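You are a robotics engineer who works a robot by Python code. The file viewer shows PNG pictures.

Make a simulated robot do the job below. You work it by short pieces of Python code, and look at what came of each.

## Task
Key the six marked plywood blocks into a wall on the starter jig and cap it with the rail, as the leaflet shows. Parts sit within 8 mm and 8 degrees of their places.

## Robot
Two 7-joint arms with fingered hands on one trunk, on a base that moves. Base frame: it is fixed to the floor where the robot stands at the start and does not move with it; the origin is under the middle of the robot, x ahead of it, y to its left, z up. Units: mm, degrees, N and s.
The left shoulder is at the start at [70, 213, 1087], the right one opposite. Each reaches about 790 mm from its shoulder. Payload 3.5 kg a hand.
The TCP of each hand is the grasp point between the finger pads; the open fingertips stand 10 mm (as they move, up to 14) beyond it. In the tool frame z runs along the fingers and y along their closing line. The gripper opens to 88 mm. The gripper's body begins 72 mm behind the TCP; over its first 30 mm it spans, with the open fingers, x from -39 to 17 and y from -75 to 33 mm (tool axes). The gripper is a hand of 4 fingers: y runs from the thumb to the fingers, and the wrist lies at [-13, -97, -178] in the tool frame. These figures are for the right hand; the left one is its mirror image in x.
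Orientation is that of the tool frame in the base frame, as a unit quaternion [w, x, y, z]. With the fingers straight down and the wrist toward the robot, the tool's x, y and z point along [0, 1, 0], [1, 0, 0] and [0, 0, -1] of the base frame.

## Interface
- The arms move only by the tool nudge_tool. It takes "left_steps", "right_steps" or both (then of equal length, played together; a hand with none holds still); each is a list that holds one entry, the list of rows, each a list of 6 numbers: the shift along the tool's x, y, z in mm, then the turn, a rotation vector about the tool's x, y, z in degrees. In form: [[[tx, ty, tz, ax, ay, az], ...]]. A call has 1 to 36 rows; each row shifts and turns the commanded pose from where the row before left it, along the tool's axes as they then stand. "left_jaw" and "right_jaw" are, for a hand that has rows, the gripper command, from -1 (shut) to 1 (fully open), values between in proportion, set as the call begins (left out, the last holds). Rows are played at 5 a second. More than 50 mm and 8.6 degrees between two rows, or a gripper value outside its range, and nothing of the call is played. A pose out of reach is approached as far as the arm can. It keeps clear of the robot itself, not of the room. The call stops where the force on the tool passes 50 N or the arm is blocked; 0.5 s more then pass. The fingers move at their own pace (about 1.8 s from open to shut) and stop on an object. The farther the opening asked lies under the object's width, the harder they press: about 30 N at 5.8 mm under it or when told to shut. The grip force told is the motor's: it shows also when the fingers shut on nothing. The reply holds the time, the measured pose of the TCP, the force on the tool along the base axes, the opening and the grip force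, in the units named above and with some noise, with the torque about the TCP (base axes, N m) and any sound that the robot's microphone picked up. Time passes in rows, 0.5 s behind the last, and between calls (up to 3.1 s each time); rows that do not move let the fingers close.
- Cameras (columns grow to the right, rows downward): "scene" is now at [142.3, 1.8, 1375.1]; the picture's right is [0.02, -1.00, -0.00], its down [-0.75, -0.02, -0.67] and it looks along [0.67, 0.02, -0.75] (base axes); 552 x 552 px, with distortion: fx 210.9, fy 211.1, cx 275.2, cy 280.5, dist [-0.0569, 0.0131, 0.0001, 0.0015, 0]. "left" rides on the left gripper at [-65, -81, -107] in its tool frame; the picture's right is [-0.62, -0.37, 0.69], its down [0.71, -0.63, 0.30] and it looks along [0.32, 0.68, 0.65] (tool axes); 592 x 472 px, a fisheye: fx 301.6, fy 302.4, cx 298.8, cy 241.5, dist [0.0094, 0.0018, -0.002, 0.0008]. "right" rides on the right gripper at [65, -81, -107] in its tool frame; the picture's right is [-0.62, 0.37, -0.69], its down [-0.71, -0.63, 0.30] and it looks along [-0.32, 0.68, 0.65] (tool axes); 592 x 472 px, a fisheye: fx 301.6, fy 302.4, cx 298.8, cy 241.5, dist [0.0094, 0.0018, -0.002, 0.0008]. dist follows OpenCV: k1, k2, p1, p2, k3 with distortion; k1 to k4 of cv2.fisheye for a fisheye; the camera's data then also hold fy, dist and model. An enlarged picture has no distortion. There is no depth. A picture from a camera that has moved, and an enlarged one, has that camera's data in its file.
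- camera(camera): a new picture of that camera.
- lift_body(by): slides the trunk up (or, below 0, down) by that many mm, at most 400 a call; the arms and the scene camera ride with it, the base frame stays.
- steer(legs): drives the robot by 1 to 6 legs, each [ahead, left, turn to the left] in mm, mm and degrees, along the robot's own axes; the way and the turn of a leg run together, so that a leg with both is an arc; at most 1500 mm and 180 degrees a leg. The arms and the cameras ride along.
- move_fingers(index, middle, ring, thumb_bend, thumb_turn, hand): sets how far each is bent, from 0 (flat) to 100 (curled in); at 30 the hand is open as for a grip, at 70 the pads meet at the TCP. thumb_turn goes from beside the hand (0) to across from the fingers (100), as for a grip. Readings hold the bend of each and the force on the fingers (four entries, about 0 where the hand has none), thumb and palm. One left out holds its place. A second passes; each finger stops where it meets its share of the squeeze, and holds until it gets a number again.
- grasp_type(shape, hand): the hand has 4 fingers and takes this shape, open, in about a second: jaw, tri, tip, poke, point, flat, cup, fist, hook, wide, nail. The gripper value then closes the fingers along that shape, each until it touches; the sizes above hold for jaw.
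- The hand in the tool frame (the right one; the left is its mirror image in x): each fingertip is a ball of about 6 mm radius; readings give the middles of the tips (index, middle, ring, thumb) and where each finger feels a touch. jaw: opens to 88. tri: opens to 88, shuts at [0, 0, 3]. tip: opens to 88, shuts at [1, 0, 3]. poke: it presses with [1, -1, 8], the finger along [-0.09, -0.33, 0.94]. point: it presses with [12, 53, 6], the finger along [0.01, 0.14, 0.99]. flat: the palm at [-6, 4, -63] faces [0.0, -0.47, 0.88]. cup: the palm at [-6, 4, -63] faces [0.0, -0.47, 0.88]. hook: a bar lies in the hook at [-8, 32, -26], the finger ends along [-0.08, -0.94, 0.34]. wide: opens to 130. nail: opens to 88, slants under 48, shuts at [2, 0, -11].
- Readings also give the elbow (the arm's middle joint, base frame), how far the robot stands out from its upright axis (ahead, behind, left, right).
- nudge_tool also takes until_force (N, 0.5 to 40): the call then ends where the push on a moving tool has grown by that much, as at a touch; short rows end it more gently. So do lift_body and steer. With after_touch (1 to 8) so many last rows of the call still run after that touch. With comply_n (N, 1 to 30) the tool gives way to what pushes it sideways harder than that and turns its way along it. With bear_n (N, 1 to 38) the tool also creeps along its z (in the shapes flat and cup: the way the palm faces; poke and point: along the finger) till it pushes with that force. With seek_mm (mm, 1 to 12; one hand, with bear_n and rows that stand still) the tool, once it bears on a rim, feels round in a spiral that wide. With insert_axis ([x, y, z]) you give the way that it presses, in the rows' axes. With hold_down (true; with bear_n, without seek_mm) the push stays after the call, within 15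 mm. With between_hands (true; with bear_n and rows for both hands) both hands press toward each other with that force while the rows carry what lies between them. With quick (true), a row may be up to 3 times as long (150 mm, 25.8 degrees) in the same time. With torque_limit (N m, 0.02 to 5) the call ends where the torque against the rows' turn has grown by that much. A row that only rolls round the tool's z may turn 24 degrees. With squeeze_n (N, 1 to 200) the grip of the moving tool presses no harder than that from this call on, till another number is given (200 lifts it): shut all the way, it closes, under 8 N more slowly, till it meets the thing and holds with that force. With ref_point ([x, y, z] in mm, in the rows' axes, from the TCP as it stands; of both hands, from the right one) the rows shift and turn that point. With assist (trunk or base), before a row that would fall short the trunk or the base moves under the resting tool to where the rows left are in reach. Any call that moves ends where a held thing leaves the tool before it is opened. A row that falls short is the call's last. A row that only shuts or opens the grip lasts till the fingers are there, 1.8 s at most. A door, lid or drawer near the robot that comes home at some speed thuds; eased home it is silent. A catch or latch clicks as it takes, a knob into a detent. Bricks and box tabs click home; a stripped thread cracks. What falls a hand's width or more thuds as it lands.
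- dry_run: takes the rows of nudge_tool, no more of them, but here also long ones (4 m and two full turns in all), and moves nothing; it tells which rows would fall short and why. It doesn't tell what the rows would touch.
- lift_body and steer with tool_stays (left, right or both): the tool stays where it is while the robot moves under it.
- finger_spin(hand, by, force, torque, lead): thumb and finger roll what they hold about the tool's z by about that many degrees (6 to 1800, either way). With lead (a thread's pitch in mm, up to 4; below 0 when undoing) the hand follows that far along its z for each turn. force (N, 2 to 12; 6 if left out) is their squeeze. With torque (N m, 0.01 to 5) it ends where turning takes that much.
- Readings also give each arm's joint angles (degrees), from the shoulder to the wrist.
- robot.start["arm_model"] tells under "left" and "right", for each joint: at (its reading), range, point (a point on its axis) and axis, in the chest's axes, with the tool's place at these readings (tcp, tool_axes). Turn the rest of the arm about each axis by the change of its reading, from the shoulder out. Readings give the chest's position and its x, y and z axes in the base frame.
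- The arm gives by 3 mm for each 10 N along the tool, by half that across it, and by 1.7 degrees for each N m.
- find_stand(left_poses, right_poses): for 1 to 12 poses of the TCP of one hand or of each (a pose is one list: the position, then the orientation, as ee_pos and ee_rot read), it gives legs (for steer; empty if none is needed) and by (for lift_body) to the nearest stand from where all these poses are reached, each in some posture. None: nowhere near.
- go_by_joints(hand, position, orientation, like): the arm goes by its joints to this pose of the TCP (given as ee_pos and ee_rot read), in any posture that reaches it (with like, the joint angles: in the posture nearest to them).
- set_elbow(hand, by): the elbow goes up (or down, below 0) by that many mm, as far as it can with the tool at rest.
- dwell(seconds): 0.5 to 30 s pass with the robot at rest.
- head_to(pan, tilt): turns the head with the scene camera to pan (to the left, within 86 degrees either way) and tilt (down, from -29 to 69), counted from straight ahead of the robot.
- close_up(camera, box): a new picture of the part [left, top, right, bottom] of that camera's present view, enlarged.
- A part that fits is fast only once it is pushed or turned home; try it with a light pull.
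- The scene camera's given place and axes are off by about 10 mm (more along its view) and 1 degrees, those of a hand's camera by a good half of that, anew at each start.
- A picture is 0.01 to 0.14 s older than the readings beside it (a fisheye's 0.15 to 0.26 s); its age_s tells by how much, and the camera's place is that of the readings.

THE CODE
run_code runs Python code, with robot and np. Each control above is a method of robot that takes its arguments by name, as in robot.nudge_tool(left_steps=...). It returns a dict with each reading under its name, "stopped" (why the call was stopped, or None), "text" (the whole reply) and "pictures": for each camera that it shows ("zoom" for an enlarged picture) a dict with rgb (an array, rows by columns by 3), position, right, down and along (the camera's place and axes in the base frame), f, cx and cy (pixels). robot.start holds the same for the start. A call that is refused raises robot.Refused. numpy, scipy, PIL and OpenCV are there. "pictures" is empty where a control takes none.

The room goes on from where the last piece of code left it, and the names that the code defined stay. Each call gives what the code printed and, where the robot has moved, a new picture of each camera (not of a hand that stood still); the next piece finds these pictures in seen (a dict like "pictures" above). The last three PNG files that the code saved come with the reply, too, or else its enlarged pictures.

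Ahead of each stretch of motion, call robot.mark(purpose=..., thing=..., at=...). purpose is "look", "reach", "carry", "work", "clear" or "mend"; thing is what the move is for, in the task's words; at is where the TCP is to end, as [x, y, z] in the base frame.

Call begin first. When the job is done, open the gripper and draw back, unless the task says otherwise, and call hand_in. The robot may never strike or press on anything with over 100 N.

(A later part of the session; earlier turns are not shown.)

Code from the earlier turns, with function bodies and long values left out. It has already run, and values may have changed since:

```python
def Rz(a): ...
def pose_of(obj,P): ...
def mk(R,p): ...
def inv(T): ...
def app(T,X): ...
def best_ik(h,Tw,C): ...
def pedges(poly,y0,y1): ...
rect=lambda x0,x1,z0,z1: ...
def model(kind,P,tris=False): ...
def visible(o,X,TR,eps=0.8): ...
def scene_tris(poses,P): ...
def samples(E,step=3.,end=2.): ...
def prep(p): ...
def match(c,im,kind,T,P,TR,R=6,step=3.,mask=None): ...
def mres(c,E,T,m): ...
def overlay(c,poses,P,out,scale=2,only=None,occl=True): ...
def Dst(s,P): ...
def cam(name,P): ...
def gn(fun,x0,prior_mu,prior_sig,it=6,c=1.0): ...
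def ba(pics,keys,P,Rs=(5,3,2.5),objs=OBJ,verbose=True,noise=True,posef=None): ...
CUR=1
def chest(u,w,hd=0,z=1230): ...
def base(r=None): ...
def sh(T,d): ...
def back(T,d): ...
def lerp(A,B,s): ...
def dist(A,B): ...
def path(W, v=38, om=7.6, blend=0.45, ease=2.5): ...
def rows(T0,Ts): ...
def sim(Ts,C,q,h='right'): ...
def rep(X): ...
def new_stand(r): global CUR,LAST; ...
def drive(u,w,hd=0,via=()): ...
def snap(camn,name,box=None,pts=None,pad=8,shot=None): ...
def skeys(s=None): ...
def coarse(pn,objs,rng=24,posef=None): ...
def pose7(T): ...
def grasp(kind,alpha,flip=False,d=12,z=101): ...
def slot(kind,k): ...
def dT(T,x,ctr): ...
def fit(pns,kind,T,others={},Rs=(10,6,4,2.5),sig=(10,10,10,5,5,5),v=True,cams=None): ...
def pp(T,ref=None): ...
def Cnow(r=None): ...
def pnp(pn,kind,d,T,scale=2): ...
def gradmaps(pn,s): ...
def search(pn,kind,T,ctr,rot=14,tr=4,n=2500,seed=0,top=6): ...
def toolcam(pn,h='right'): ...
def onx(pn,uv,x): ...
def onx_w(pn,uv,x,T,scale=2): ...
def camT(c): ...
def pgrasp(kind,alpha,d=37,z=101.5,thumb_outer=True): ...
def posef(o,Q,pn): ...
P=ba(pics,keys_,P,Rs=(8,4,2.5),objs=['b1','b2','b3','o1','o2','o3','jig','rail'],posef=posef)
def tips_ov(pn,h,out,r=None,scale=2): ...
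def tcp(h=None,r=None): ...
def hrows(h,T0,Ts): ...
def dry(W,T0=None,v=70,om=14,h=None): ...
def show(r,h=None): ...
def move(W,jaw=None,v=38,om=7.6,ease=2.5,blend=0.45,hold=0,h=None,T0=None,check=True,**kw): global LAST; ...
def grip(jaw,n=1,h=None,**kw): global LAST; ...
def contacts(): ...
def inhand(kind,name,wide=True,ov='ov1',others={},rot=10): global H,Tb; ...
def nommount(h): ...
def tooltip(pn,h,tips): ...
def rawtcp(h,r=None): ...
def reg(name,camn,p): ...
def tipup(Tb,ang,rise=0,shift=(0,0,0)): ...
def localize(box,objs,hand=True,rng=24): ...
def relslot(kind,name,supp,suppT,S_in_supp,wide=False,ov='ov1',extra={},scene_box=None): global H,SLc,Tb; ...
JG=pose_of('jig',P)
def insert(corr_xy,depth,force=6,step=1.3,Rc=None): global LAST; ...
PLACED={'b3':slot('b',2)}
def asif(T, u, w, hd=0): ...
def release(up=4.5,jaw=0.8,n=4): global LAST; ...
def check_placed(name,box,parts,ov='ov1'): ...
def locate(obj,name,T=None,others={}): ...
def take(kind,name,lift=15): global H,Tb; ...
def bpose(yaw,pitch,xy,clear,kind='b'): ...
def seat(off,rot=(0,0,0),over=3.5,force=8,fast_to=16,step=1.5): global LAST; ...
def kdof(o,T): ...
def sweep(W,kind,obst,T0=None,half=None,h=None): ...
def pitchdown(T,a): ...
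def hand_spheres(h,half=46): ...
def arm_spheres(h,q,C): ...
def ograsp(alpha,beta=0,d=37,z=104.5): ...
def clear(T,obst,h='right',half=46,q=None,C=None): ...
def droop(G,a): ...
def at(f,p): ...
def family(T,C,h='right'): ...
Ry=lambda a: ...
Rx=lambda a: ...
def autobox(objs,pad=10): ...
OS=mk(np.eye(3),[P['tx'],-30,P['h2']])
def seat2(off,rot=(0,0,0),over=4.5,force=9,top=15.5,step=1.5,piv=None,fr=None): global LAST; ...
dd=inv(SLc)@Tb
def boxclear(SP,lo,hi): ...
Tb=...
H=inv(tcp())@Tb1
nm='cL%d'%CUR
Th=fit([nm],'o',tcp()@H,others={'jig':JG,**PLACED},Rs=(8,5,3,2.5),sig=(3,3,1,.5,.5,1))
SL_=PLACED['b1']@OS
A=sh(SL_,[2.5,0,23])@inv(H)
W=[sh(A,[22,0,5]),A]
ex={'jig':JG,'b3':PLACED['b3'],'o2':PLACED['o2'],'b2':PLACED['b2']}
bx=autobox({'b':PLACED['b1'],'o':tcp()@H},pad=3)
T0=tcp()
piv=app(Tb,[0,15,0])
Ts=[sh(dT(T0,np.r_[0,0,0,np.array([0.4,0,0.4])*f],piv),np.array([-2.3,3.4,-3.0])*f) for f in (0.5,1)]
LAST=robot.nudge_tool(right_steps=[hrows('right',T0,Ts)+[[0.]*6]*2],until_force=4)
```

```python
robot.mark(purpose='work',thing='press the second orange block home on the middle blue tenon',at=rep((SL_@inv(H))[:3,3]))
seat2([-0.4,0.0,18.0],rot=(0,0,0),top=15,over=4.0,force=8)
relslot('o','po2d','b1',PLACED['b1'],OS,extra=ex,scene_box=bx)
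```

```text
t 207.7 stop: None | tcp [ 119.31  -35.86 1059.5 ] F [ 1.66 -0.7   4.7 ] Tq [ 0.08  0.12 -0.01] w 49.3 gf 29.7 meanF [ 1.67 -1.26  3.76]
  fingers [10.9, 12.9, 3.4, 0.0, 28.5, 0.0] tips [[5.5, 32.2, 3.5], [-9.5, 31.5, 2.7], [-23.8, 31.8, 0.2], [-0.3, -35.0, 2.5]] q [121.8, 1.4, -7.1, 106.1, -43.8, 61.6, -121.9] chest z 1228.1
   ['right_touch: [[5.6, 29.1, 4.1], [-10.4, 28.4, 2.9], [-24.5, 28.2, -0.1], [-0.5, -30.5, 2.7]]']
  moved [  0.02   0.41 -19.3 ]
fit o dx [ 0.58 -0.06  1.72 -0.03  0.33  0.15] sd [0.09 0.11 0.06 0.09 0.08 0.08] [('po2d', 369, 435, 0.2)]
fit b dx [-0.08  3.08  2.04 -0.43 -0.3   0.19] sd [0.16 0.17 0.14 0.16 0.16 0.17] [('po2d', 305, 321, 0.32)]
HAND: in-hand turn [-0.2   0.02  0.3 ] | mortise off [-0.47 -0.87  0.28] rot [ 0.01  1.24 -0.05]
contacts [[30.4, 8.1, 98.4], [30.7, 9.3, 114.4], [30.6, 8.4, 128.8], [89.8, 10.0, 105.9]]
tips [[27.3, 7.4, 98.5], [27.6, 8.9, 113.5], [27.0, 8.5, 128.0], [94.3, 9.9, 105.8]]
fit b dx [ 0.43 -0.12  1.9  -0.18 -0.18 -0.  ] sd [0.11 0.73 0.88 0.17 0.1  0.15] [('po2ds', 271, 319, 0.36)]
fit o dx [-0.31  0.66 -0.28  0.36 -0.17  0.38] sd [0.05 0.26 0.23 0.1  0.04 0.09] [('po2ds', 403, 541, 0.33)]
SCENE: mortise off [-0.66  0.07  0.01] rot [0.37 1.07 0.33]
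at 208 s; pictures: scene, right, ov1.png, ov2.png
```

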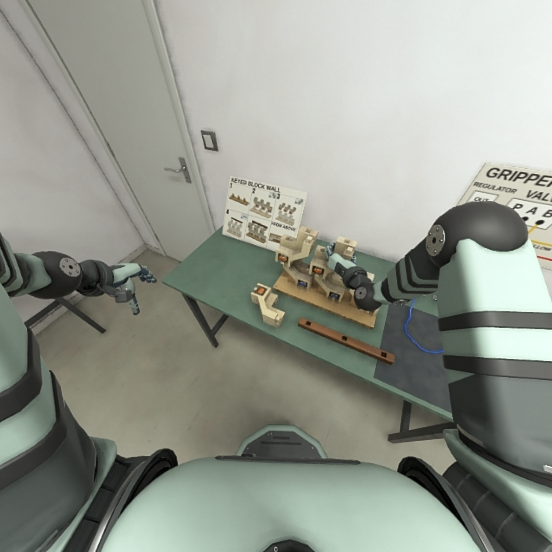

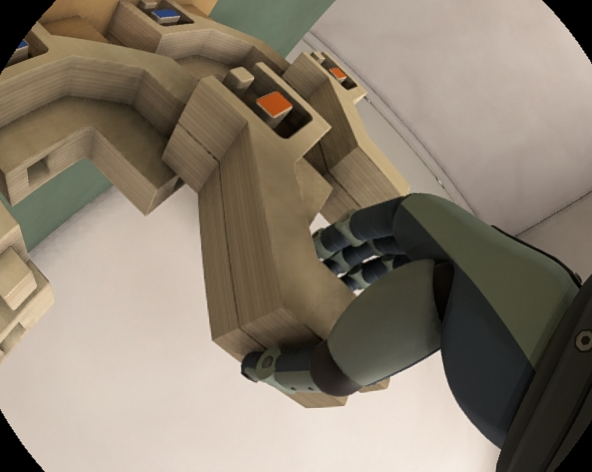

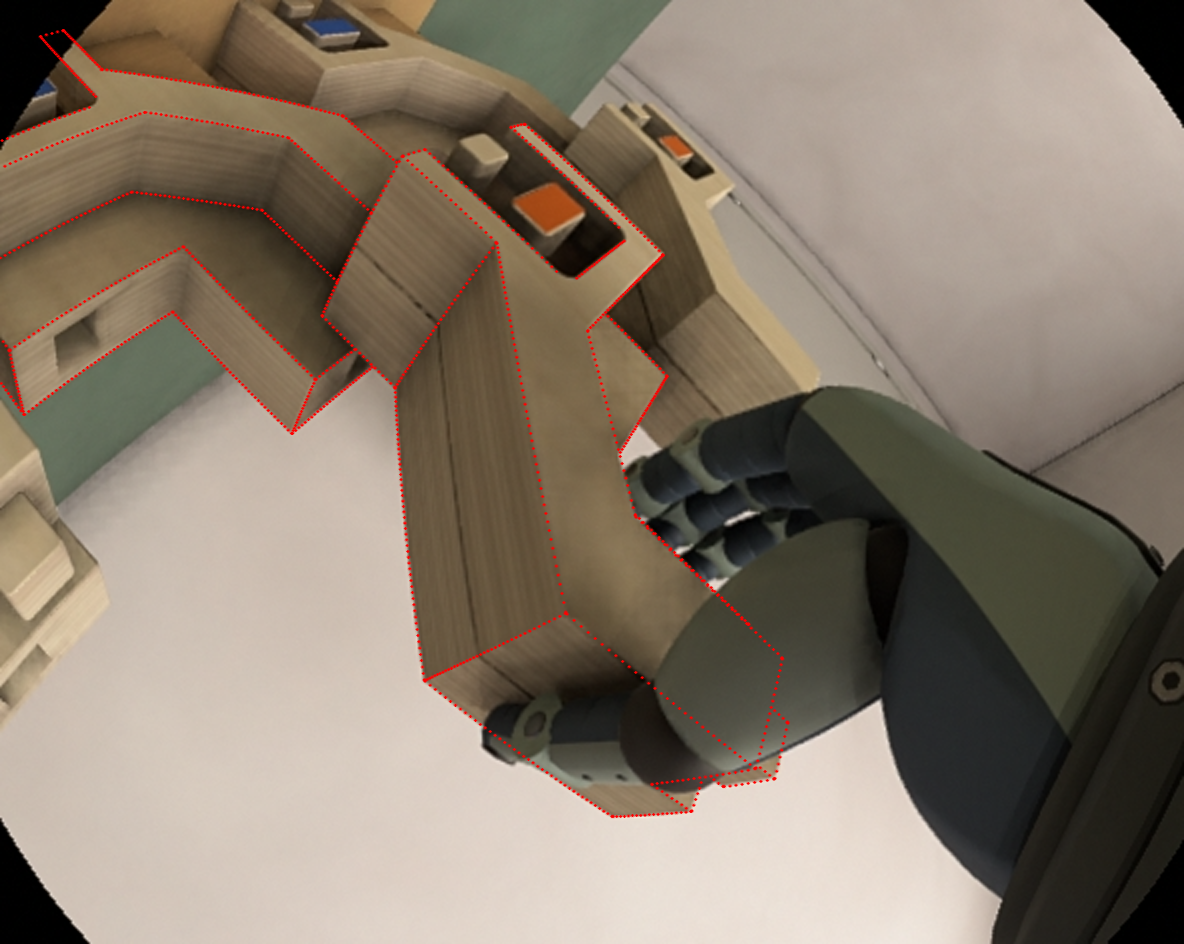

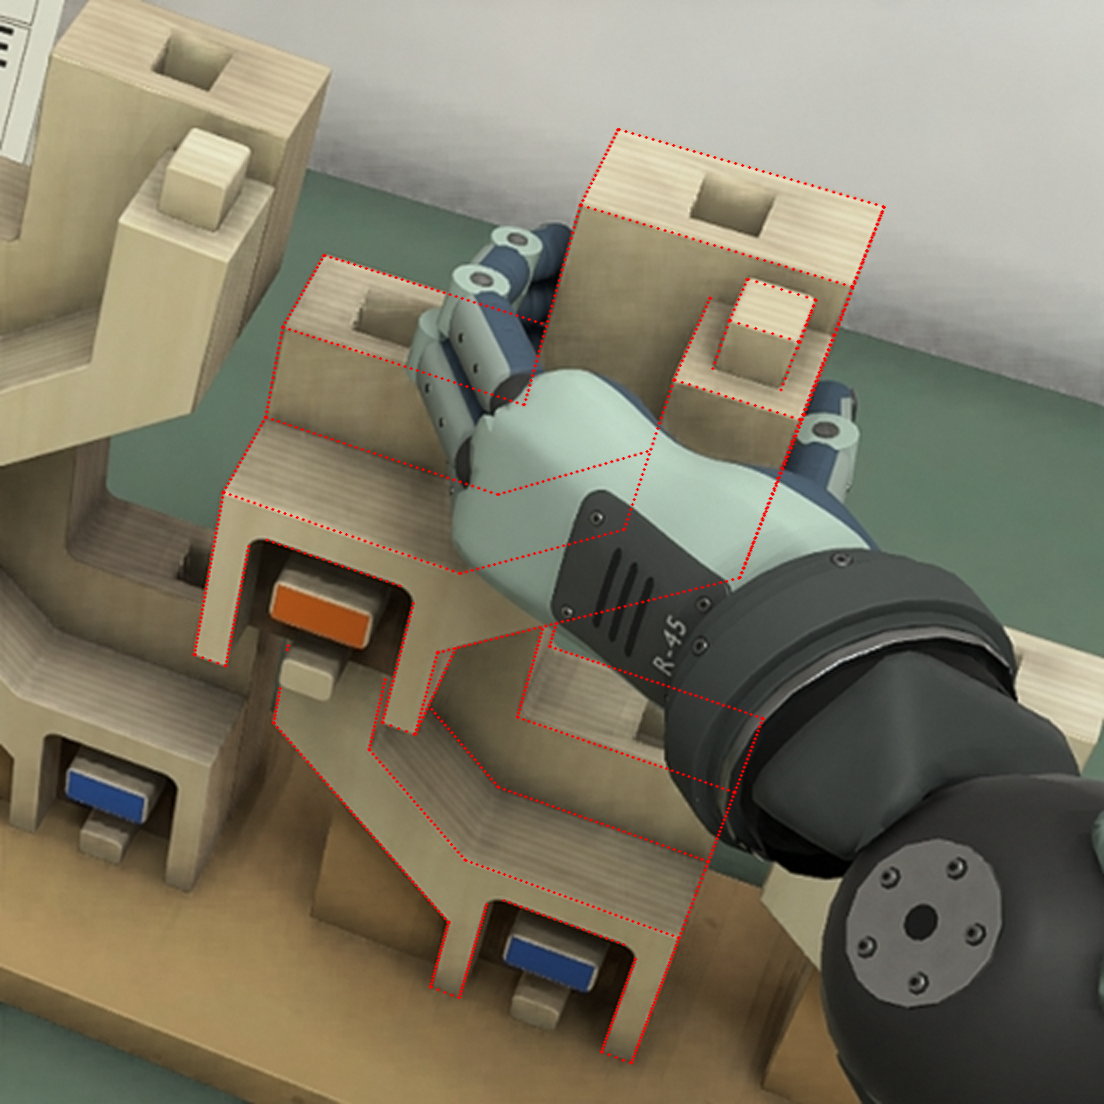

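```python
To1=pose_of('o1',P); G1=mk(np.eye(3),[0.3,0,0])@ograsp(2,0,d=36); Tp1=To1@G1; Tpl2=sh(slot('o',2),[0,0,-4])@droop(G1,8)
print(Tp1[:3,3],Tpl2[:3,3])
for hd in (0,26,40,55):
    for w in (-640,-700,-760):
        print(hd,w,[(int(round(best_ik('right',Tp1,chest(u,w,hd,1228))[0])),int(round(best_ik('right',Tpl2,chest(u,w,hd,1228))[0]))) for u in (-100,0,100,170,234,300)])
```

```text
[ -52.94 -218.63  823.25] [ 254.1   -38.46 1053.39]
0 -640 [(28, 18), (29, 14), (17, 14), (2, 18), (-169, 14), (-246, 23)]
0 -700 [(31, 16), (19, 17), (6, 19), (-55, 24), (-166, 20), (-415, 22)]
0 -760 [(29, 29), (18, 16), (2, 24), (-233, 21), (-399, 19), (-518, 23)]
26 -640 [(15, -2), (20, 2), (13, -7), (8, 12), (3, 12), (-32, 1)]
26 -700 [(23, 5), (30, 10), (21, 12), (14, 10), (5, 13), (-220, 18)]
26 -760 [(33, 15), (37, 15), (25, 16), (16, 15), (-46, 16), (-199, 25)]
40 -640 [(8, -126), (17, -97), (19, -6), (16, 10), (11, 9), (4, 11)]
40 -700 [(15, -60), (24, -5), (28, 18), (23, 18), (17, 16), (7, 14)]
40 -760 [(25, -3), (33, 1), (34, 8), (29, 14), (21, 14), (1, 13)]
55 -640 [(4, -136), (8, -160), (21, -147), (24, 10), (21, 5), (17, 4)]
55 -700 [(10, -71), (15, -89), (27, -69), (31, 21), (27, 18), (24, 17)]
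55 -760 [(20, -6), (24, -29), (35, -15), (36, 19), (32, 19), (29, 19)]
at 208 s; pictures: none, as the robot has not moved
```

```python
PLACED['o3']=PLACED['b1']@OS@dd
T0=tcp(); T1=sh(back(T0,10),[8,0,1]); obst={**PLACED,'o1':To1,'rail':pose_of('rail',P)}
for st1 in [(130,-710,26),(100,-720,26),(150,-720,33)]:
    TRV=asif(back(Tp1,85),*st1)
    Wr=[back(T1,45),sh(back(T1,105),[10,0,10]),sh(lerp(back(T1,105),TRV,0.6),[20,-30,30]),TRV]
    print(st1,TRV[:3,3],sweep(Wr,None,obst,T0=T1))
    Hh=inv(droop(G1,9)); stp=(350,-690,26)
    Aend=sh(slot('o',2),[30,-75,40])@inv(Hh); U=mk(Rz(90+st1[2]),[st1[0],st1[1],0])@inv(mk(Rz(90+stp[2]),[stp[0],stp[1],0]))@Aend
    W=Wr+[asif(T,*st1) for T in (Tp1,sh(Tp1,[0,0,60]),U)]+[asif(sh(slot('o',2),[0,0,-5])@inv(Hh),*stp)]
    print('  ',U[:3,3],dry(W,v=60,om=12)[:250])
    q,wv=sim(path([T0]+Wr,v=25,om=6),Cnow(),LAST['right_joint angles']); C=chest(*st1,z=1228)
    q,wv1=sim(path([back(Tp1,85),Tp1],v=25),C,q); qp=q.round()
    q,wv2=sim(path([Tp1,sh(Tp1,[0,0,60]),U],v=25,om=6),C,q); print('   ',wv,qp,wv1,wv2,q.round())
```

```text
(130, -710, 26) [  55.14 -200.32  908.2 ] part,fingers,camera,body: {'b3': [999, 90, 122, 112], 'b1': [999, 86, 177, 126], 'b2': [999, 109, 243, 161], 'o2': [999, 52, 196, 87], 'o3': [999, 8, 101, 21], 'o1': [999, 76, 154, 119], 'rail': [999, 77, 175, 135]}
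   [  64.1  -133.46 1097.39] 24 rows: right hand would fall short: row 2 (row 2: the arm would meet the robot's body; short by 15.0 mm and 1.0 degrees; another posture of the arm reaches the last pose; with assist the robot looks for a place from which the rows are in reach)
    [60.4 11.8  0. ] [  34.   12.  116.   87.  -30.   87. -124.] [ 0.   0.  14.3] [68.1 15.1  0. ] [131. -23. -13. 133.  19.  80. -29.]
(100, -720, 26) [  85.16 -190.38  908.2 ] part,fingers,camera,body: {'b3': [999, 90, 122, 112], 'b1': [999, 86, 177, 118], 'b2': [999, 109, 242, 162], 'o2': [999, 52, 188, 87], 'o3': [999, 8, 101, 21], 'o1': [999, 101, 158, 135], 'rail': [999, 80, 175, 133]}
   [  34.1  -143.46 1097.39] 24 rows: right hand would fall short: row 2 (row 2: the arm would meet the robot's body; short by 16.0 mm and 1.0 degrees; another posture of the arm reaches the last pose; with assist the robot looks for a place from which the rows are in reach)
    [61.2 12.   0. ] [  31.   16.  119.   91.  -32.   87. -128.] [ 0.   0.  14.6] [67.8 15.2  0. ] [131. -23. -13. 133.  20.  80. -28.]
(150, -720, 33) [  97.8  -169.77  908.2 ] part,fingers,camera,body: {'b3': [999, 90, 122, 112], 'b1': [999, 74, 177, 104], 'b2': [999, 102, 218, 155], 'o2': [999, 52, 159, 87], 'o3': [999, 8, 101, 21], 'o1': [999, 108, 155, 142], 'rail': [999, 77, 175, 132]}
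   [  14.33 -155.79 1097.39] 25 rows: right hand would fall short: row 2, 3 (row 2: the arm would meet the robot's body; short by 16.0 mm and 1.0 degrees; another posture of the arm reaches the last pose; with assist the robot looks for a place from which the rows are in reach)
    [63.2 12.3  0. ] [  33.   16.  119.   88.  -34.   88. -126.] [ 0.   0.  12.8] [65.5 14.6  0. ] [131. -23. -11. 133.  25.  80. -24.]
at 208 s; pictures: scene
```

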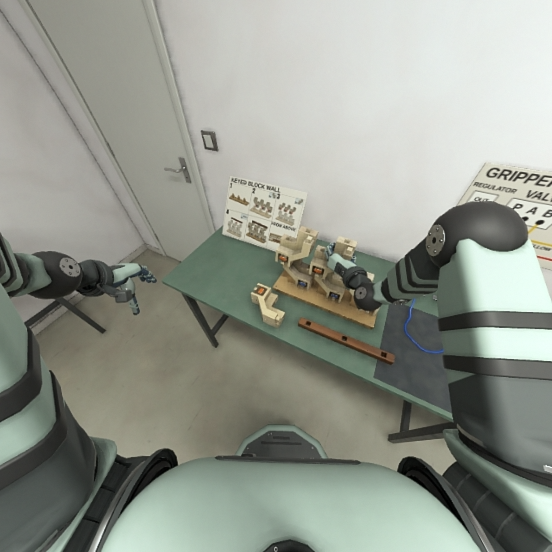

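```python
for st1,stp in [((110,-770,26),(345,-745,26)),((100,-790,26),(345,-760,26)),((120,-780,26),(370,-750,26))]:
    TRV=asif(back(Tp1,85),*st1)
    R1=pitchdown(sh(back(T1,95),[8,0,45]),24)
    Wr=[pitchdown(sh(back(T1,45),[2,0,12]),5),R1,sh(lerp(R1,TRV,0.55),[25,-30,35]),TRV]
    print(st1,TRV[:3,3],sweep(Wr,None,obst,T0=T1))
    Aend=sh(slot('o',2),[40,-90,35])@inv(Hh); U=mk(Rz(90+st1[2]),[st1[0],st1[1],0])@inv(mk(Rz(90+stp[2]),[stp[0],stp[1],0]))@Aend
    W=Wr+[asif(T,*st1) for T in (Tp1,sh(Tp1,[0,0,60]),U)]+[asif(sh(slot('o',2),d)@inv(Hh),*stp) for d in ([10,0,25],[0,0,-5])]
    print('  ',U[:3,3],dry(W,v=50,om=10)[:250])
    q,wv=sim(path([T0]+Wr,v=25,om=6),Cnow(),LAST['right_joint angles']); C=chest(*st1,z=1228)
    q,wv1=sim(path([back(Tp1,85),Tp1],v=25),C,q); qp=q.round()
    q,wv2=sim(path([Tp1,sh(Tp1,[0,0,60]),U],v=25,om=6),C,q); qu=q.round()
    q,wv3=sim(path([Aend,sh(slot('o',2),[10,0,25])@inv(Hh),slot('o',2)@inv(Hh)],v=20),chest(*stp,z=1228),q); print('   ',wv,qp,wv1,wv2,qu,wv3,q.round())
```

```text
(110, -770, 26) [  75.26 -140.36  908.2 ] part,fingers,camera,body: {'b3': [999, 87, 123, 108], 'b1': [999, 42, 179, 69], 'b2': [999, 64, 195, 125], 'o2': [999, 52, 137, 81], 'o3': [999, 8, 100, 21], 'o1': [999, 101, 152, 138], 'rail': [999, 76, 176, 132]}
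   [  59.1  -153.46 1092.39] 29 rows: right hand would fall short: row 26 (row 26: the arm would meet the robot's body; short by 14.0 mm and 7.0 degrees; another posture of the arm reaches the last pose; with assist the robot looks for a place from which the rows are in reach)
    [ 0.   0.  13.2] [93. -1. 40. 76. 51. 22. 18.] [ 0.   0.  22.3] [19.7  3.5  0. ] [ 120.  -20.  -39.  121.  -81.   70. -122.] [0.  0.  8.2] [ 120.    1.  -12.   97.  -35.   55. -106.]
(100, -790, 26) [  85.3  -120.38  908.2 ] part,fingers,camera,body: {'b3': [999, 71, 123, 88], 'b1': [999, 23, 163, 53], 'b2': [999, 59, 182, 117], 'o2': [999, 52, 118, 79], 'o3': [999, 3, 100, 15], 'o1': [999, 116, 155, 151], 'rail': [999, 76, 176, 133]}
   [  49.1  -158.46 1092.39] 29 rows: right hand would fall short: row 26 (row 26: the arm would meet the robot's body; short by 3.0 mm and 2.0 degrees; another posture of the arm reaches the last pose; with assist the robot looks for a place from which the rows are in reach)
    [ 0.   0.  13.5] [93.  2. 39. 74. 48. 21. 14.] [ 0.   0.  24.6] [1.7 0.3 0. ] [ 121.  -20.  -38.  118.  -72.   69. -113.] [0.  0.  7.9] [ 119.    1.  -13.   93.  -34.   53. -103.]
(120, -780, 26) [  65.28 -130.34  908.2 ] part,fingers,camera,body: {'b3': [999, 90, 123, 110], 'b1': [999, 32, 173, 58], 'b2': [999, 51, 182, 116], 'o2': [999, 52, 127, 69], 'o3': [999, 8, 100, 21], 'o1': [999, 98, 150, 136], 'rail': [999, 76, 176, 132]}
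   [  44.1  -158.46 1092.39] 29 rows: right hand would fall short: row 26 (row 26: the arm would meet the robot's body; short by 3.0 mm and 2.0 degrees; another posture of the arm reaches the last pose; with assist the robot looks for a place from which the rows are in reach)
    [ 0.   0.  13.6] [92. -1. 41. 71. 50. 20. 15.] [ 0.   0.  21.6] [0.8 0.1 0. ] [128. -21. -27. 120. -50.  69. -99.] [0.  0.  7.3] [ 120.    1.   -6.   94.  -27.   53. -103.]
at 208 s; pictures: scene
```

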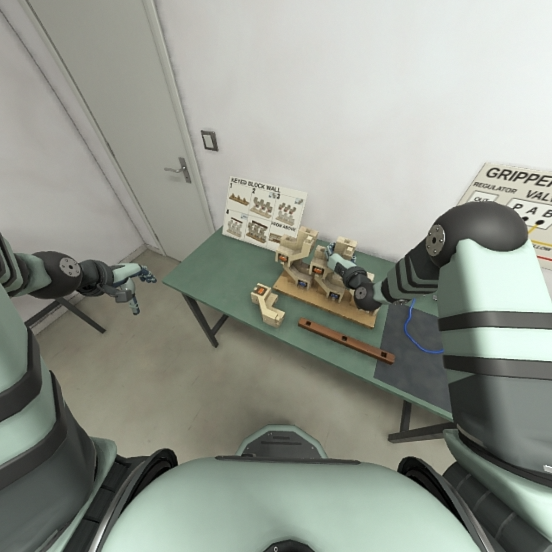

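```python
for st1,stp in [((120,-750,26),(345,-730,26)),((120,-750,26),(370,-740,26))]:
    TRV=asif(back(Tp1,85),*st1)
    Wr=[pitchdown(sh(back(T1,45),[2,0,12]),5),R1,sh(lerp(R1,TRV,0.55),[25,-30,35]),TRV]
    print(st1,TRV[:3,3],sweep(Wr,None,obst,T0=T1))
    A=sh(slot('o',2),[2,0,23])@inv(Hh); U=lerp(Tp1,A,0.45).copy(); U[:3,3]=[-30,-215,950]
    U2=mk(Rz(90+stp[2]),[stp[0],stp[1],0])@inv(mk(Rz(90+st1[2]),[st1[0],st1[1],0]))@U
    V=lerp(Tp1,A,0.85).copy(); V[:3,3]=[280,-105,1085]
    W2=[V,sh(A,[22,-5,6]),A,sh(A,[-2,0,-28])]
    W=Wr+[asif(T,*st1) for T in (Tp1,sh(Tp1,[0,0,40]),U)]+[asif(T,*stp) for T in W2]
    print('  ',U2[:3,3],dry(W,v=50,om=10)[:250])
    q,wv=sim(path([T0]+Wr,v=25,om=6),Cnow(),LAST['right_joint angles']); C=chest(*st1,z=1228)
    q,wv1=sim(path([back(Tp1,85),Tp1],v=25),C,q); qp=q.round()
    q,wv2=sim(path([Tp1,sh(Tp1,[0,0,40]),U],v=25,om=6),C,q); qu=q.round()
    q,wv3=sim(path([U2]+W2,v=20,om=6),chest(*stp,z=1228),q); print('   ',wv,qp,wv1,wv2,qu,wv3,q.round())
    Hs=H; H=Hh; print('   ',sweep([sh(Tp1,[0,0,40]),U,U2,V,W2[1],A],'o',{**PLACED,'rail':obst['rail']},T0=Tp1)); H=Hs
```

```text
(120, -750, 26) [  65.22 -160.34  908.2 ] part,fingers,camera,body: {'b3': [999, 91, 123, 113], 'b1': [999, 62, 179, 87], 'b2': [999, 75, 209, 134], 'o2': [999, 52, 157, 87], 'o3': [999, 8, 100, 21], 'o1': [999, 87, 150, 127], 'rail': [999, 76, 176, 132]}
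   [ 195. -195.  950.] 28 rows: every row is in reach
    [ 0.   0.  12.9] [93. -3. 41. 77. 53. 22. 22.] [ 0.   0.  19.9] [ 0.   0.  10.8] [110. -12.  37. 101.  72.  40.  10.] [0.  0.  9.3] [ 120.   -5.  -16.  100.  -36.   60. -100.]
    part,fingers,camera,body: {'b3': [9, 103, 178, 140], 'b1': [62, 119, 250, 163], 'b2': [83, 129, 244, 142], 'o2': [61, 99, 214, 115], 'o3': [9, 54, 190, 75], 'rail': [51, 77, 197, 101]}
(120, -750, 26) [  65.22 -160.34  908.2 ] part,fingers,camera,body: {'b3': [999, 91, 123, 113], 'b1': [999, 62, 179, 87], 'b2': [999, 75, 209, 134], 'o2': [999, 52, 157, 87], 'o3': [999, 8, 100, 21], 'o1': [999, 87, 150, 127], 'rail': [999, 76, 176, 132]}
   [ 220. -205.  950.] 28 rows: every row is in reach
    [ 0.   0.  12.9] [93. -3. 41. 77. 53. 22. 22.] [ 0.   0.  19.9] [ 0.   0.  10.8] [110. -12.  37. 101.  72.  40.  10.] [ 0.   0.  11.3] [120.  -3. -10.  96. -27.  56. -98.]
    part,fingers,camera,body: {'b3': [9, 104, 178, 140], 'b1': [62, 125, 250, 163], 'b2': [83, 129, 244, 142], 'o2': [62, 100, 214, 115], 'o3': [9, 54, 190, 75], 'rail': [50, 77, 197, 101]}
at 208 s; pictures: scene
```

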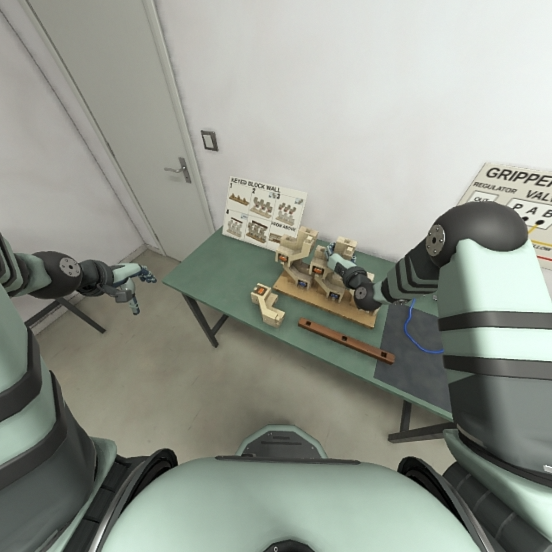

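```python
st1=(120,-750,26); stp=(370,-740,26)
robot.mark(purpose='clear',thing='second orange block',at=rep(R1[:3,3]))
T0=tcp(); Ts=[sh(T0,[0.5,0,1.5]),sh(T0,[1,0,2.5])]+[sh(back(T0,b),[x,0,2.5]) for x,b in ((2,0),(3.5,1),(5,3),(6.5,6),(8,10))]
LAST=robot.nudge_tool(right_steps=[hrows('right',T0,Ts)],right_jaw=0.85); show(LAST)
H=inv(tcp())@Tb
relslot('o','po2e','b1',PLACED['b1'],OS,extra=ex,scene_box=bx,wide=True,ov=None)
```

```text
t 209.5 stop: None | tcp [ 127.55  -45.49 1060.4 ] F [-0.22  0.06  0.2 ] Tq [ 0.03 -0.01  0.04] w 81.0 gf 0.2 meanF 
  fingers [0.0, 0.1, 0.1, 0.0, 0.0, 0.1] tips [[6.2, 48.3, 3.0], [-9.2, 46.7, 2.7], [-22.5, 47.0, 0.2], [0.6, -48.3, 1.5]] q [122.7, 0.8, -9.5, 109.3, -49.3, 62.7, -125.4] chest z 1227.0
fit o dx [ 0.67 -0.71  0.    0.08  0.32  0.02] sd [0.11 0.13 0.06 0.09 0.07 0.07] [('po2e', 393, 464, 0.25)]
fit b dx [-0.5   3.53  0.64 -0.16 -0.36  0.06] sd [0.16 0.17 0.15 0.16 0.16 0.17] [('po2e', 329, 334, 0.32)]
HAND: in-hand turn [ 0.15 -0.62  3.25] | mortise off [-0.44 -0.59  1.19] rot [ 0.24  4.51 -0.54]
tips [[14.5, -3.1, 100.1], [14.8, -0.9, 115.4], [13.4, -1.3, 128.9], [110.3, 1.3, 113.5]]
fit b dx [ 0.47  0.48  1.09 -0.18 -0.17 -0.06] sd [0.11 0.76 0.94 0.17 0.1  0.14] [('po2es', 266, 313, 0.31)]
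fit o dx [-0.63  0.79  0.06  0.12 -0.32  0.32] sd [0.05 0.29 0.24 0.11 0.04 0.12] [('po2es', 370, 493, 0.32)]
SCENE: mortise off [-0.71  0.13  1.04] rot [ 0.35  4.19 -0.22]
at 209 s; pictures: scene, right, ov2.png
```

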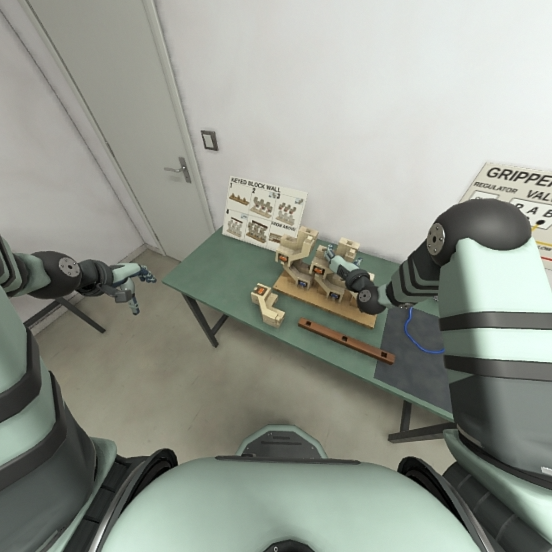

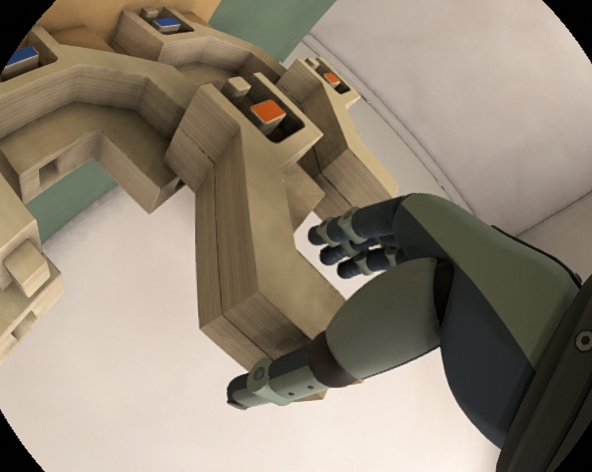

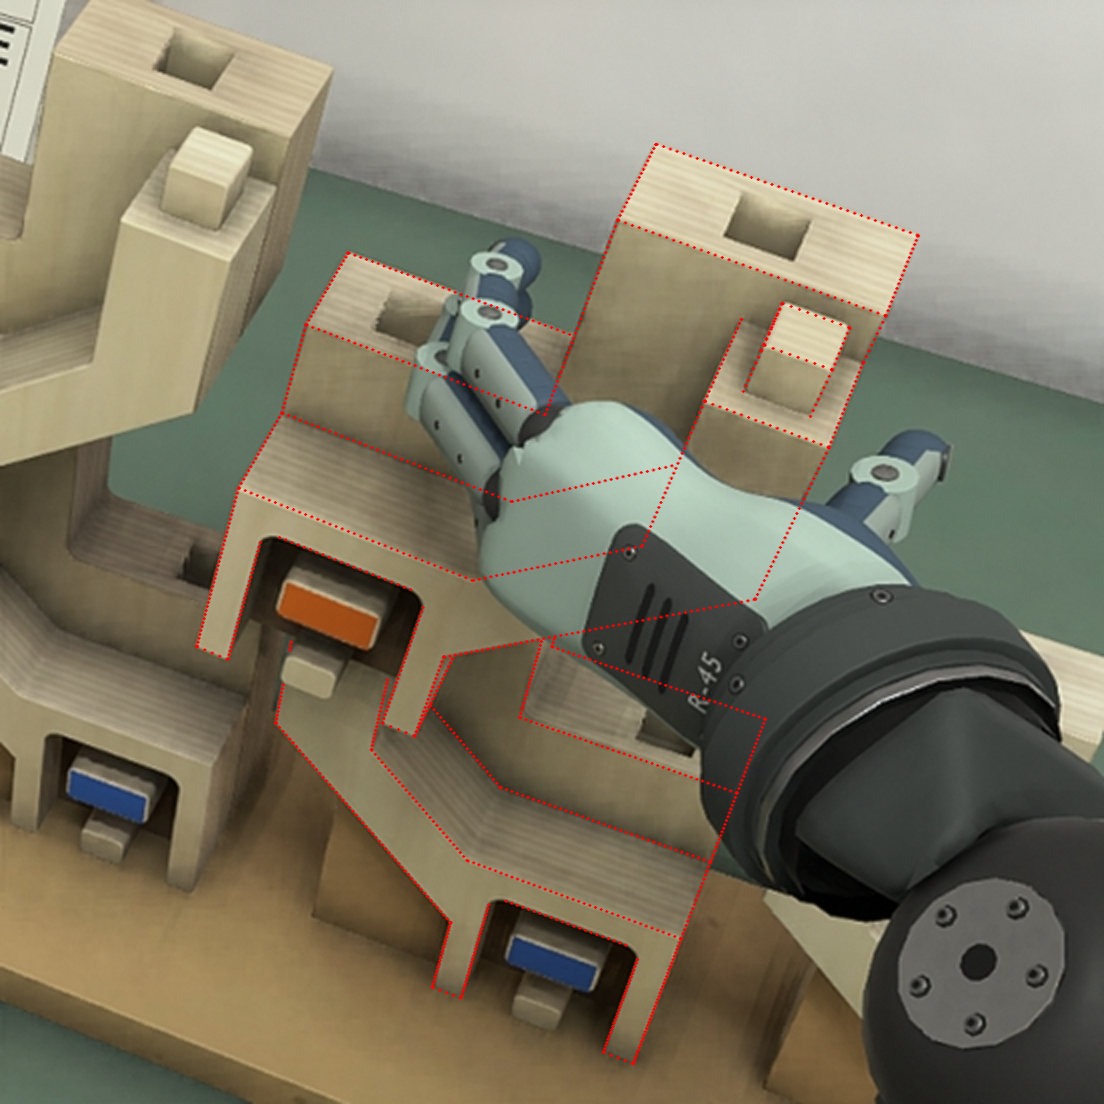

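```python
T1=tcp(); TRV=asif(back(Tp1,85),*st1); R1=pitchdown(sh(back(T1,95),[8,0,45]),24)
Wr=[pitchdown(sh(back(T1,45),[2,0,12]),5),R1,sh(lerp(R1,TRV,0.55),[25,-30,35]),TRV]
print(sweep(Wr,None,obst))
r=move(Wr,jaw=0.8,v=36,om=7.6)
if r and not r['stopped']:
    robot.mark(purpose='reach',thing='third orange block, in front of the jig',at=rep(Tp1[:3,3]))
    r=drive(*st1)
    bx=autobox({**{o:pose_of(o,P) for o in ('jig','rail','o1')},'o3':PLACED['o3'],'o2':PLACED['o2']}); print(bx)
    localize(bx,['jig','rail'],hand=False)
    print(tcp()[:3,3])
    overlay(cam('cL%d'%CUR,P),{'jig':JG,**PLACED,'o1':pose_of('o1',P),'rail':pose_of('rail',P)},P,'ov2')
```

```text
part,fingers,camera,body: {'b3': [999, 89, 122, 112], 'b1': [999, 62, 178, 87], 'b2': [999, 75, 209, 134], 'o2': [999, 52, 157, 86], 'o3': [999, 8, 100, 21], 'o1': [999, 86, 150, 127], 'rail': [999, 76, 175, 132]}
t 214.1 stop: None | tcp [  65.33 -161.28  908.  ] F [-1.47  0.23 -0.3 ] Tq [-0.    0.01 -0.01] w 79.0 gf 0.1 meanF 
  fingers [0.1, 0.0, 0.1, 0.0, 0.0, 0.0] tips [[4.2, 42.6, 5.5], [-8.6, 46.0, 2.6], [-23.3, 45.6, -0.3], [-0.1, -46.9, 2.4]] q [115.5, -9.9, 28.7, 93.5, 44.1, 9.1, 36.3] chest z 1227.5
  rows 20 err to goal [ 0.22 -1.02 -0.2 ] 0.32
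[[-2.4, 127.9, 0.0]] -> [ 117.66 -751.72] hd 25.986953846252646
t 215.9 stop: None | tcp [ -52.58 -221.51  907.2 ] F [-0.28 -0.15  0.1 ] Tq [-0.02  0.01 -0.01] w 79.0 gf 0.0 meanF 
  fingers [0.0, 0.0, 0.1, 0.0, 0.1, 0.0] tips [[4.2, 42.6, 5.5], [-8.6, 46.0, 2.6], [-23.3, 45.6, -0.3], [-0.1, -46.9, 2.4]] q [115.4, -9.9, 28.7, 93.5, 44.0, 9.2, 36.3] chest z 1226.6
[274, 215, 443, 375]
coarse 2.0 0.0 -0.5
cL14 ['jig 0.18(212)', 'rail 0.08(225)']
[-0.72, -6.0, -0.19] [ 116.53 -753.29]
[ -53.25 -222.94  907.2 ]
at 216 s; pictures: scene, right, left, ov2.png
```

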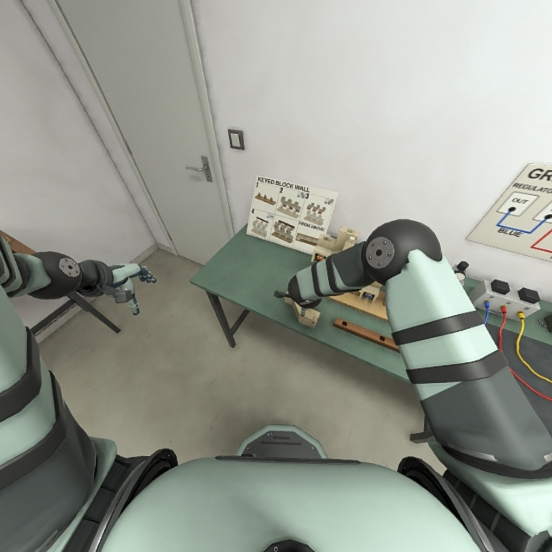

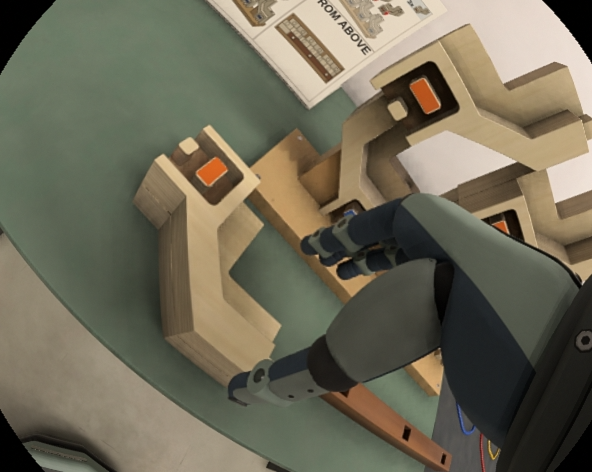

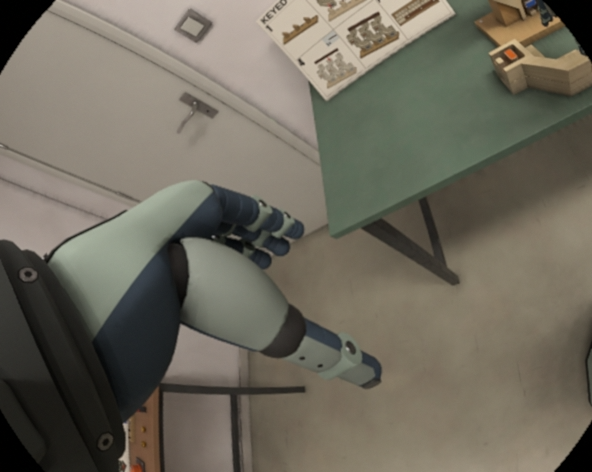

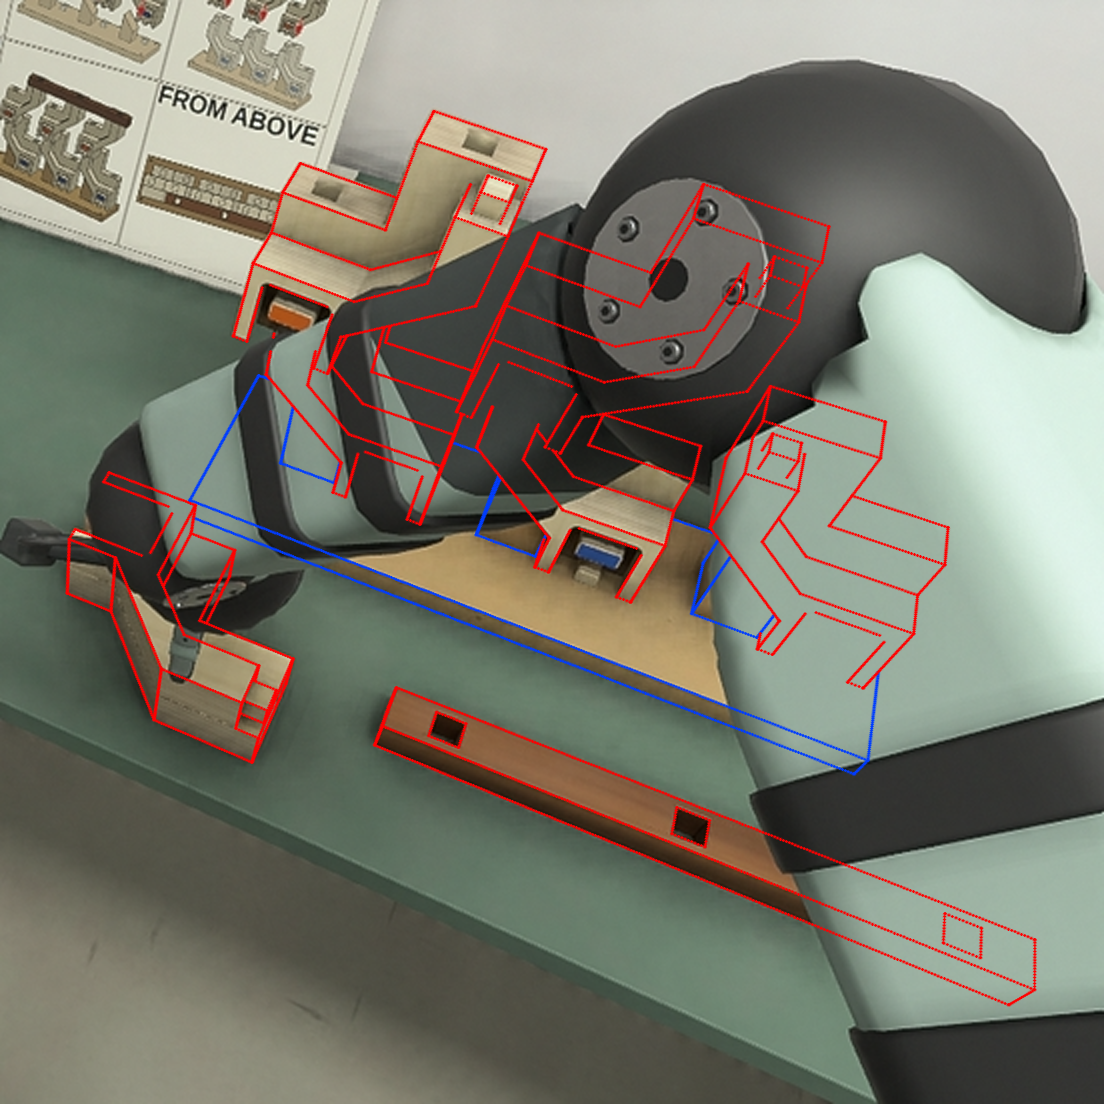

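```python
G=G1; Tg=To1@G
r=move([back(Tg,52)],v=12,hold=1)
Tb1=locate('o1','pg_o1',To1,others=PLACED); Tb=Tb1@mk(np.eye(3),[0.3,-0.8,0]); Tg=Tb@G
print('goal in tool',app(inv(tcp()),Tg[:3,3]),dist(tcp(),Tg)); print(dry([Tg]))
overlay(cam('pg_o1',P),{'o1':Tb1},P,'ov1')
```

```text
t 217.3 stop: None | tcp [ -49.39 -217.52  875.6 ] F [-0.39 -0.07  0.3 ] Tq [ 0.    0.   -0.01] w 79.0 gf 0.0 meanF 
  fingers [0.0, 0.0, 0.0, 0.0, 0.0, 0.0] tips [[4.2, 42.6, 5.5], [-8.6, 46.0, 2.6], [-23.3, 45.6, -0.3], [-0.1, -46.9, 2.4]] q [110.1, -10.5, 26.3, 89.7, 42.6, 11.3, 35.7] chest z 1227.0
  rows 6 err to goal [1.74 1.1  0.38] 0.19
fit o dx [ 0.64  2.09 -2.01  0.01  0.16 -0.  ] sd [0.06 0.12 0.18 0.1  0.12 0.09] [('pg_o1', 379, 455, 0.16)]
o1 d [ 0.63  2.1  -1.77] rot [ 0.01  0.16 -0.  ]
goal in tool [ 1.13  0.87 53.68] (np.float64(53.698898291116514), np.float64(0.2898932898186091))
2 rows: every row is in reach
at 217 s; pictures: scene, right, ov1.png
```

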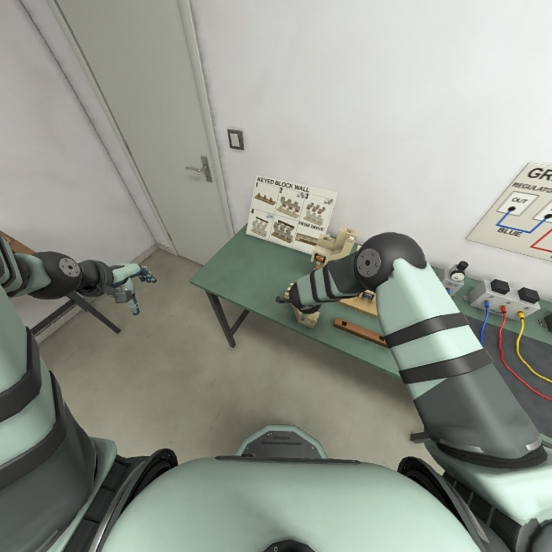

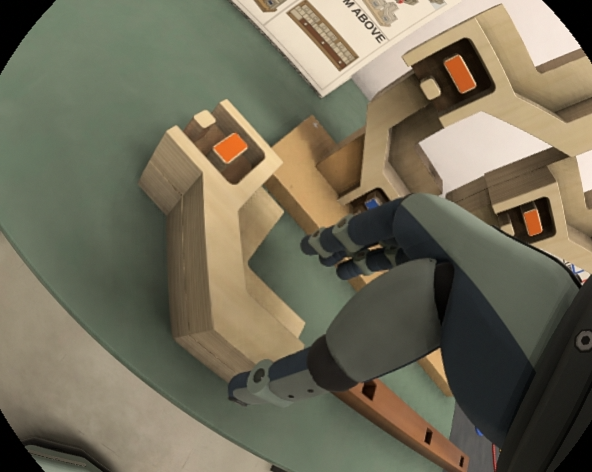

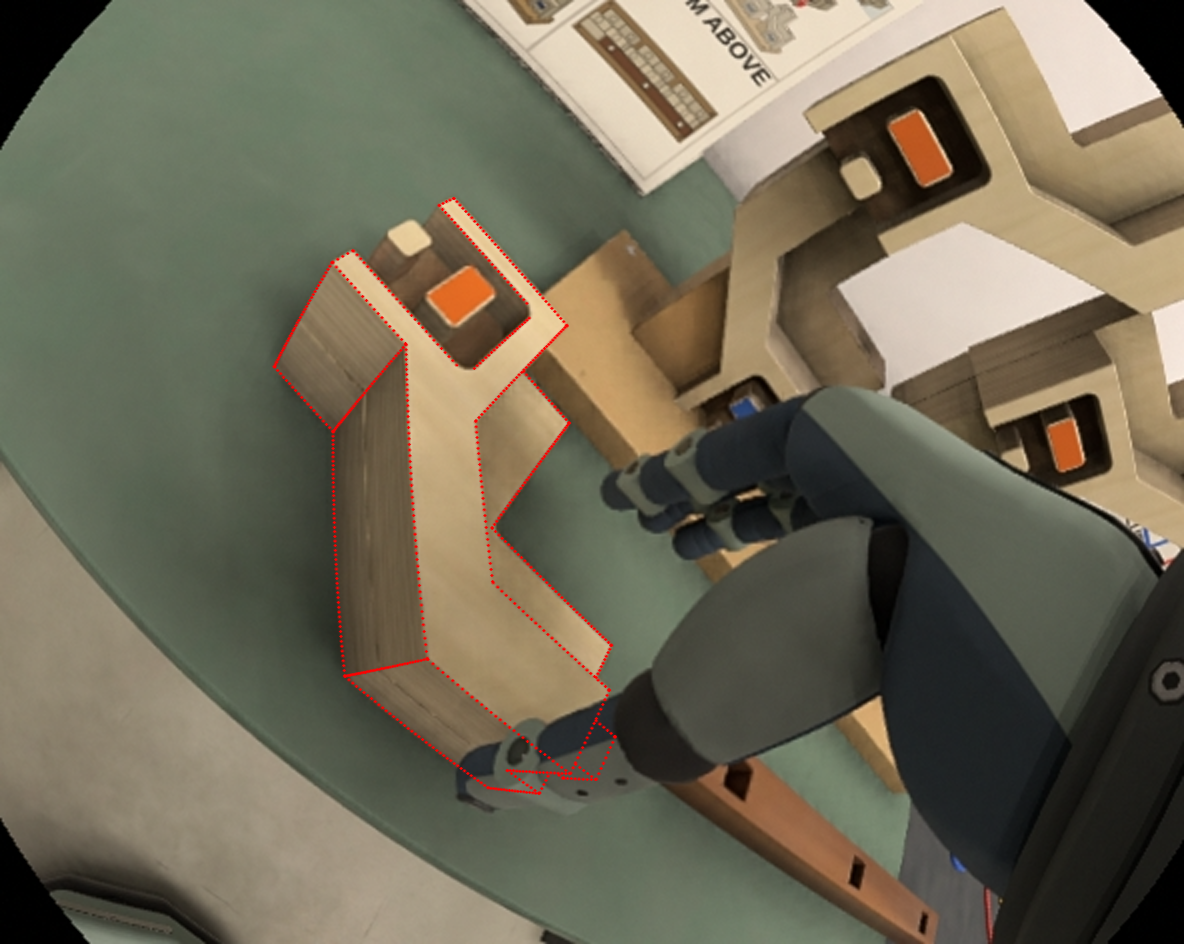

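```python
Tgg=sh(Tg,[0.9,0.2,0.8]); r=move([back(Tgg,26),Tgg],v=12)
e=app(inv(tcp()),Tg[:3,3]); print('goal in tool',e)
if r and not r['stopped'] and np.abs(e).max()<3.2 and np.linalg.norm(r['right_force'])<3 and max(r['right_finger forces'])<1.5:
    grip(-1,n=5); H=inv(tcp())@Tb1; inhand('o','ih_o1',wide=False)
    f=LAST['right_finger forces']
    if f[4]>26 and min(f[:2])>4:
        SL_=PLACED['b3']@OS
        robot.mark(purpose='carry',thing='third orange block onto the right blue tenon',at=rep((SL_@inv(H))[:3,3]))
        T0=tcp(); r=move([sh(T0,[0,0,30])],v=9,hold=1)
        inhand('o','ih_o1b',wide=True)
        print('lowest',app(Tb,model('o',P).reshape(-1,3))[:,2].min())
```

```text
t 219.1 stop: None | tcp [ -51.37 -217.29  823.3 ] F [ 0.98 -0.32  0.7 ] Tq [ 0.01 -0.02  0.  ] w 79.0 gf 0.0 meanF 
  fingers [0.0, 0.1, 0.0, 0.0, 0.3, 0.1] tips [[4.2, 42.6, 5.5], [-8.6, 46.0, 2.6], [-23.3, 45.6, -0.3], [-0.1, -46.9, 2.4]] q [100.6, -12.5, 23.1, 82.1, 41.1, 14.2, 35.4] chest z 1227.0
  rows 7 err to goal [ 0.07 -0.65  0.51] 0.25
goal in tool [0.92 0.45 1.35]
t 221.0 stop: None | tcp [ -50.63 -216.33  824.6 ] F [-0.61  1.61  2.2 ] Tq [ 0.42 -0.01  0.08] w 71.8 gf 22.6 meanF [ 0.04 -0.51  1.18]
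  fingers [12.3, 6.6, 3.1, 0.0, 19.5, 0.1] tips [[3.7, 37.6, 5.7], [-10.1, 33.7, 3.1], [-23.7, 35.4, 0.2], [-0.2, -33.1, 3.7]] q [100.6, -12.8, 23.0, 82.2, 41.6, 14.9, 35.8] chest z 1227.0
   ['right_touch: [[4.5, 30.7, -6.7], [-10.1, 30.7, 3.4], [-23.0, 31.1, 0.0], [1.6, -28.2, -36.7]]']
fit o dx [ 0.42  1.59  0.1   0.58 -1.59  0.17] sd [0.11 0.12 0.15 0.15 0.15 0.16] [('ih_o1', 304, 435, 0.51)]
in-hand turn [-0.55 -1.59 -0.21] | block p [-156.81 -155.72  826.05] rot [-68.09  68.04 -69.07]
contacts [[31.1, -3.7, 101.4], [31.1, 7.3, 115.3], [30.7, 4.7, 128.4], [90.3, -33.0, 106.1]]
tips [[24.2, 8.7, 101.4], [28.1, 7.0, 115.4], [26.4, 4.9, 129.1], [94.9, 7.4, 105.4]]
at 221 s; pictures: scene, right, ov1.png
```

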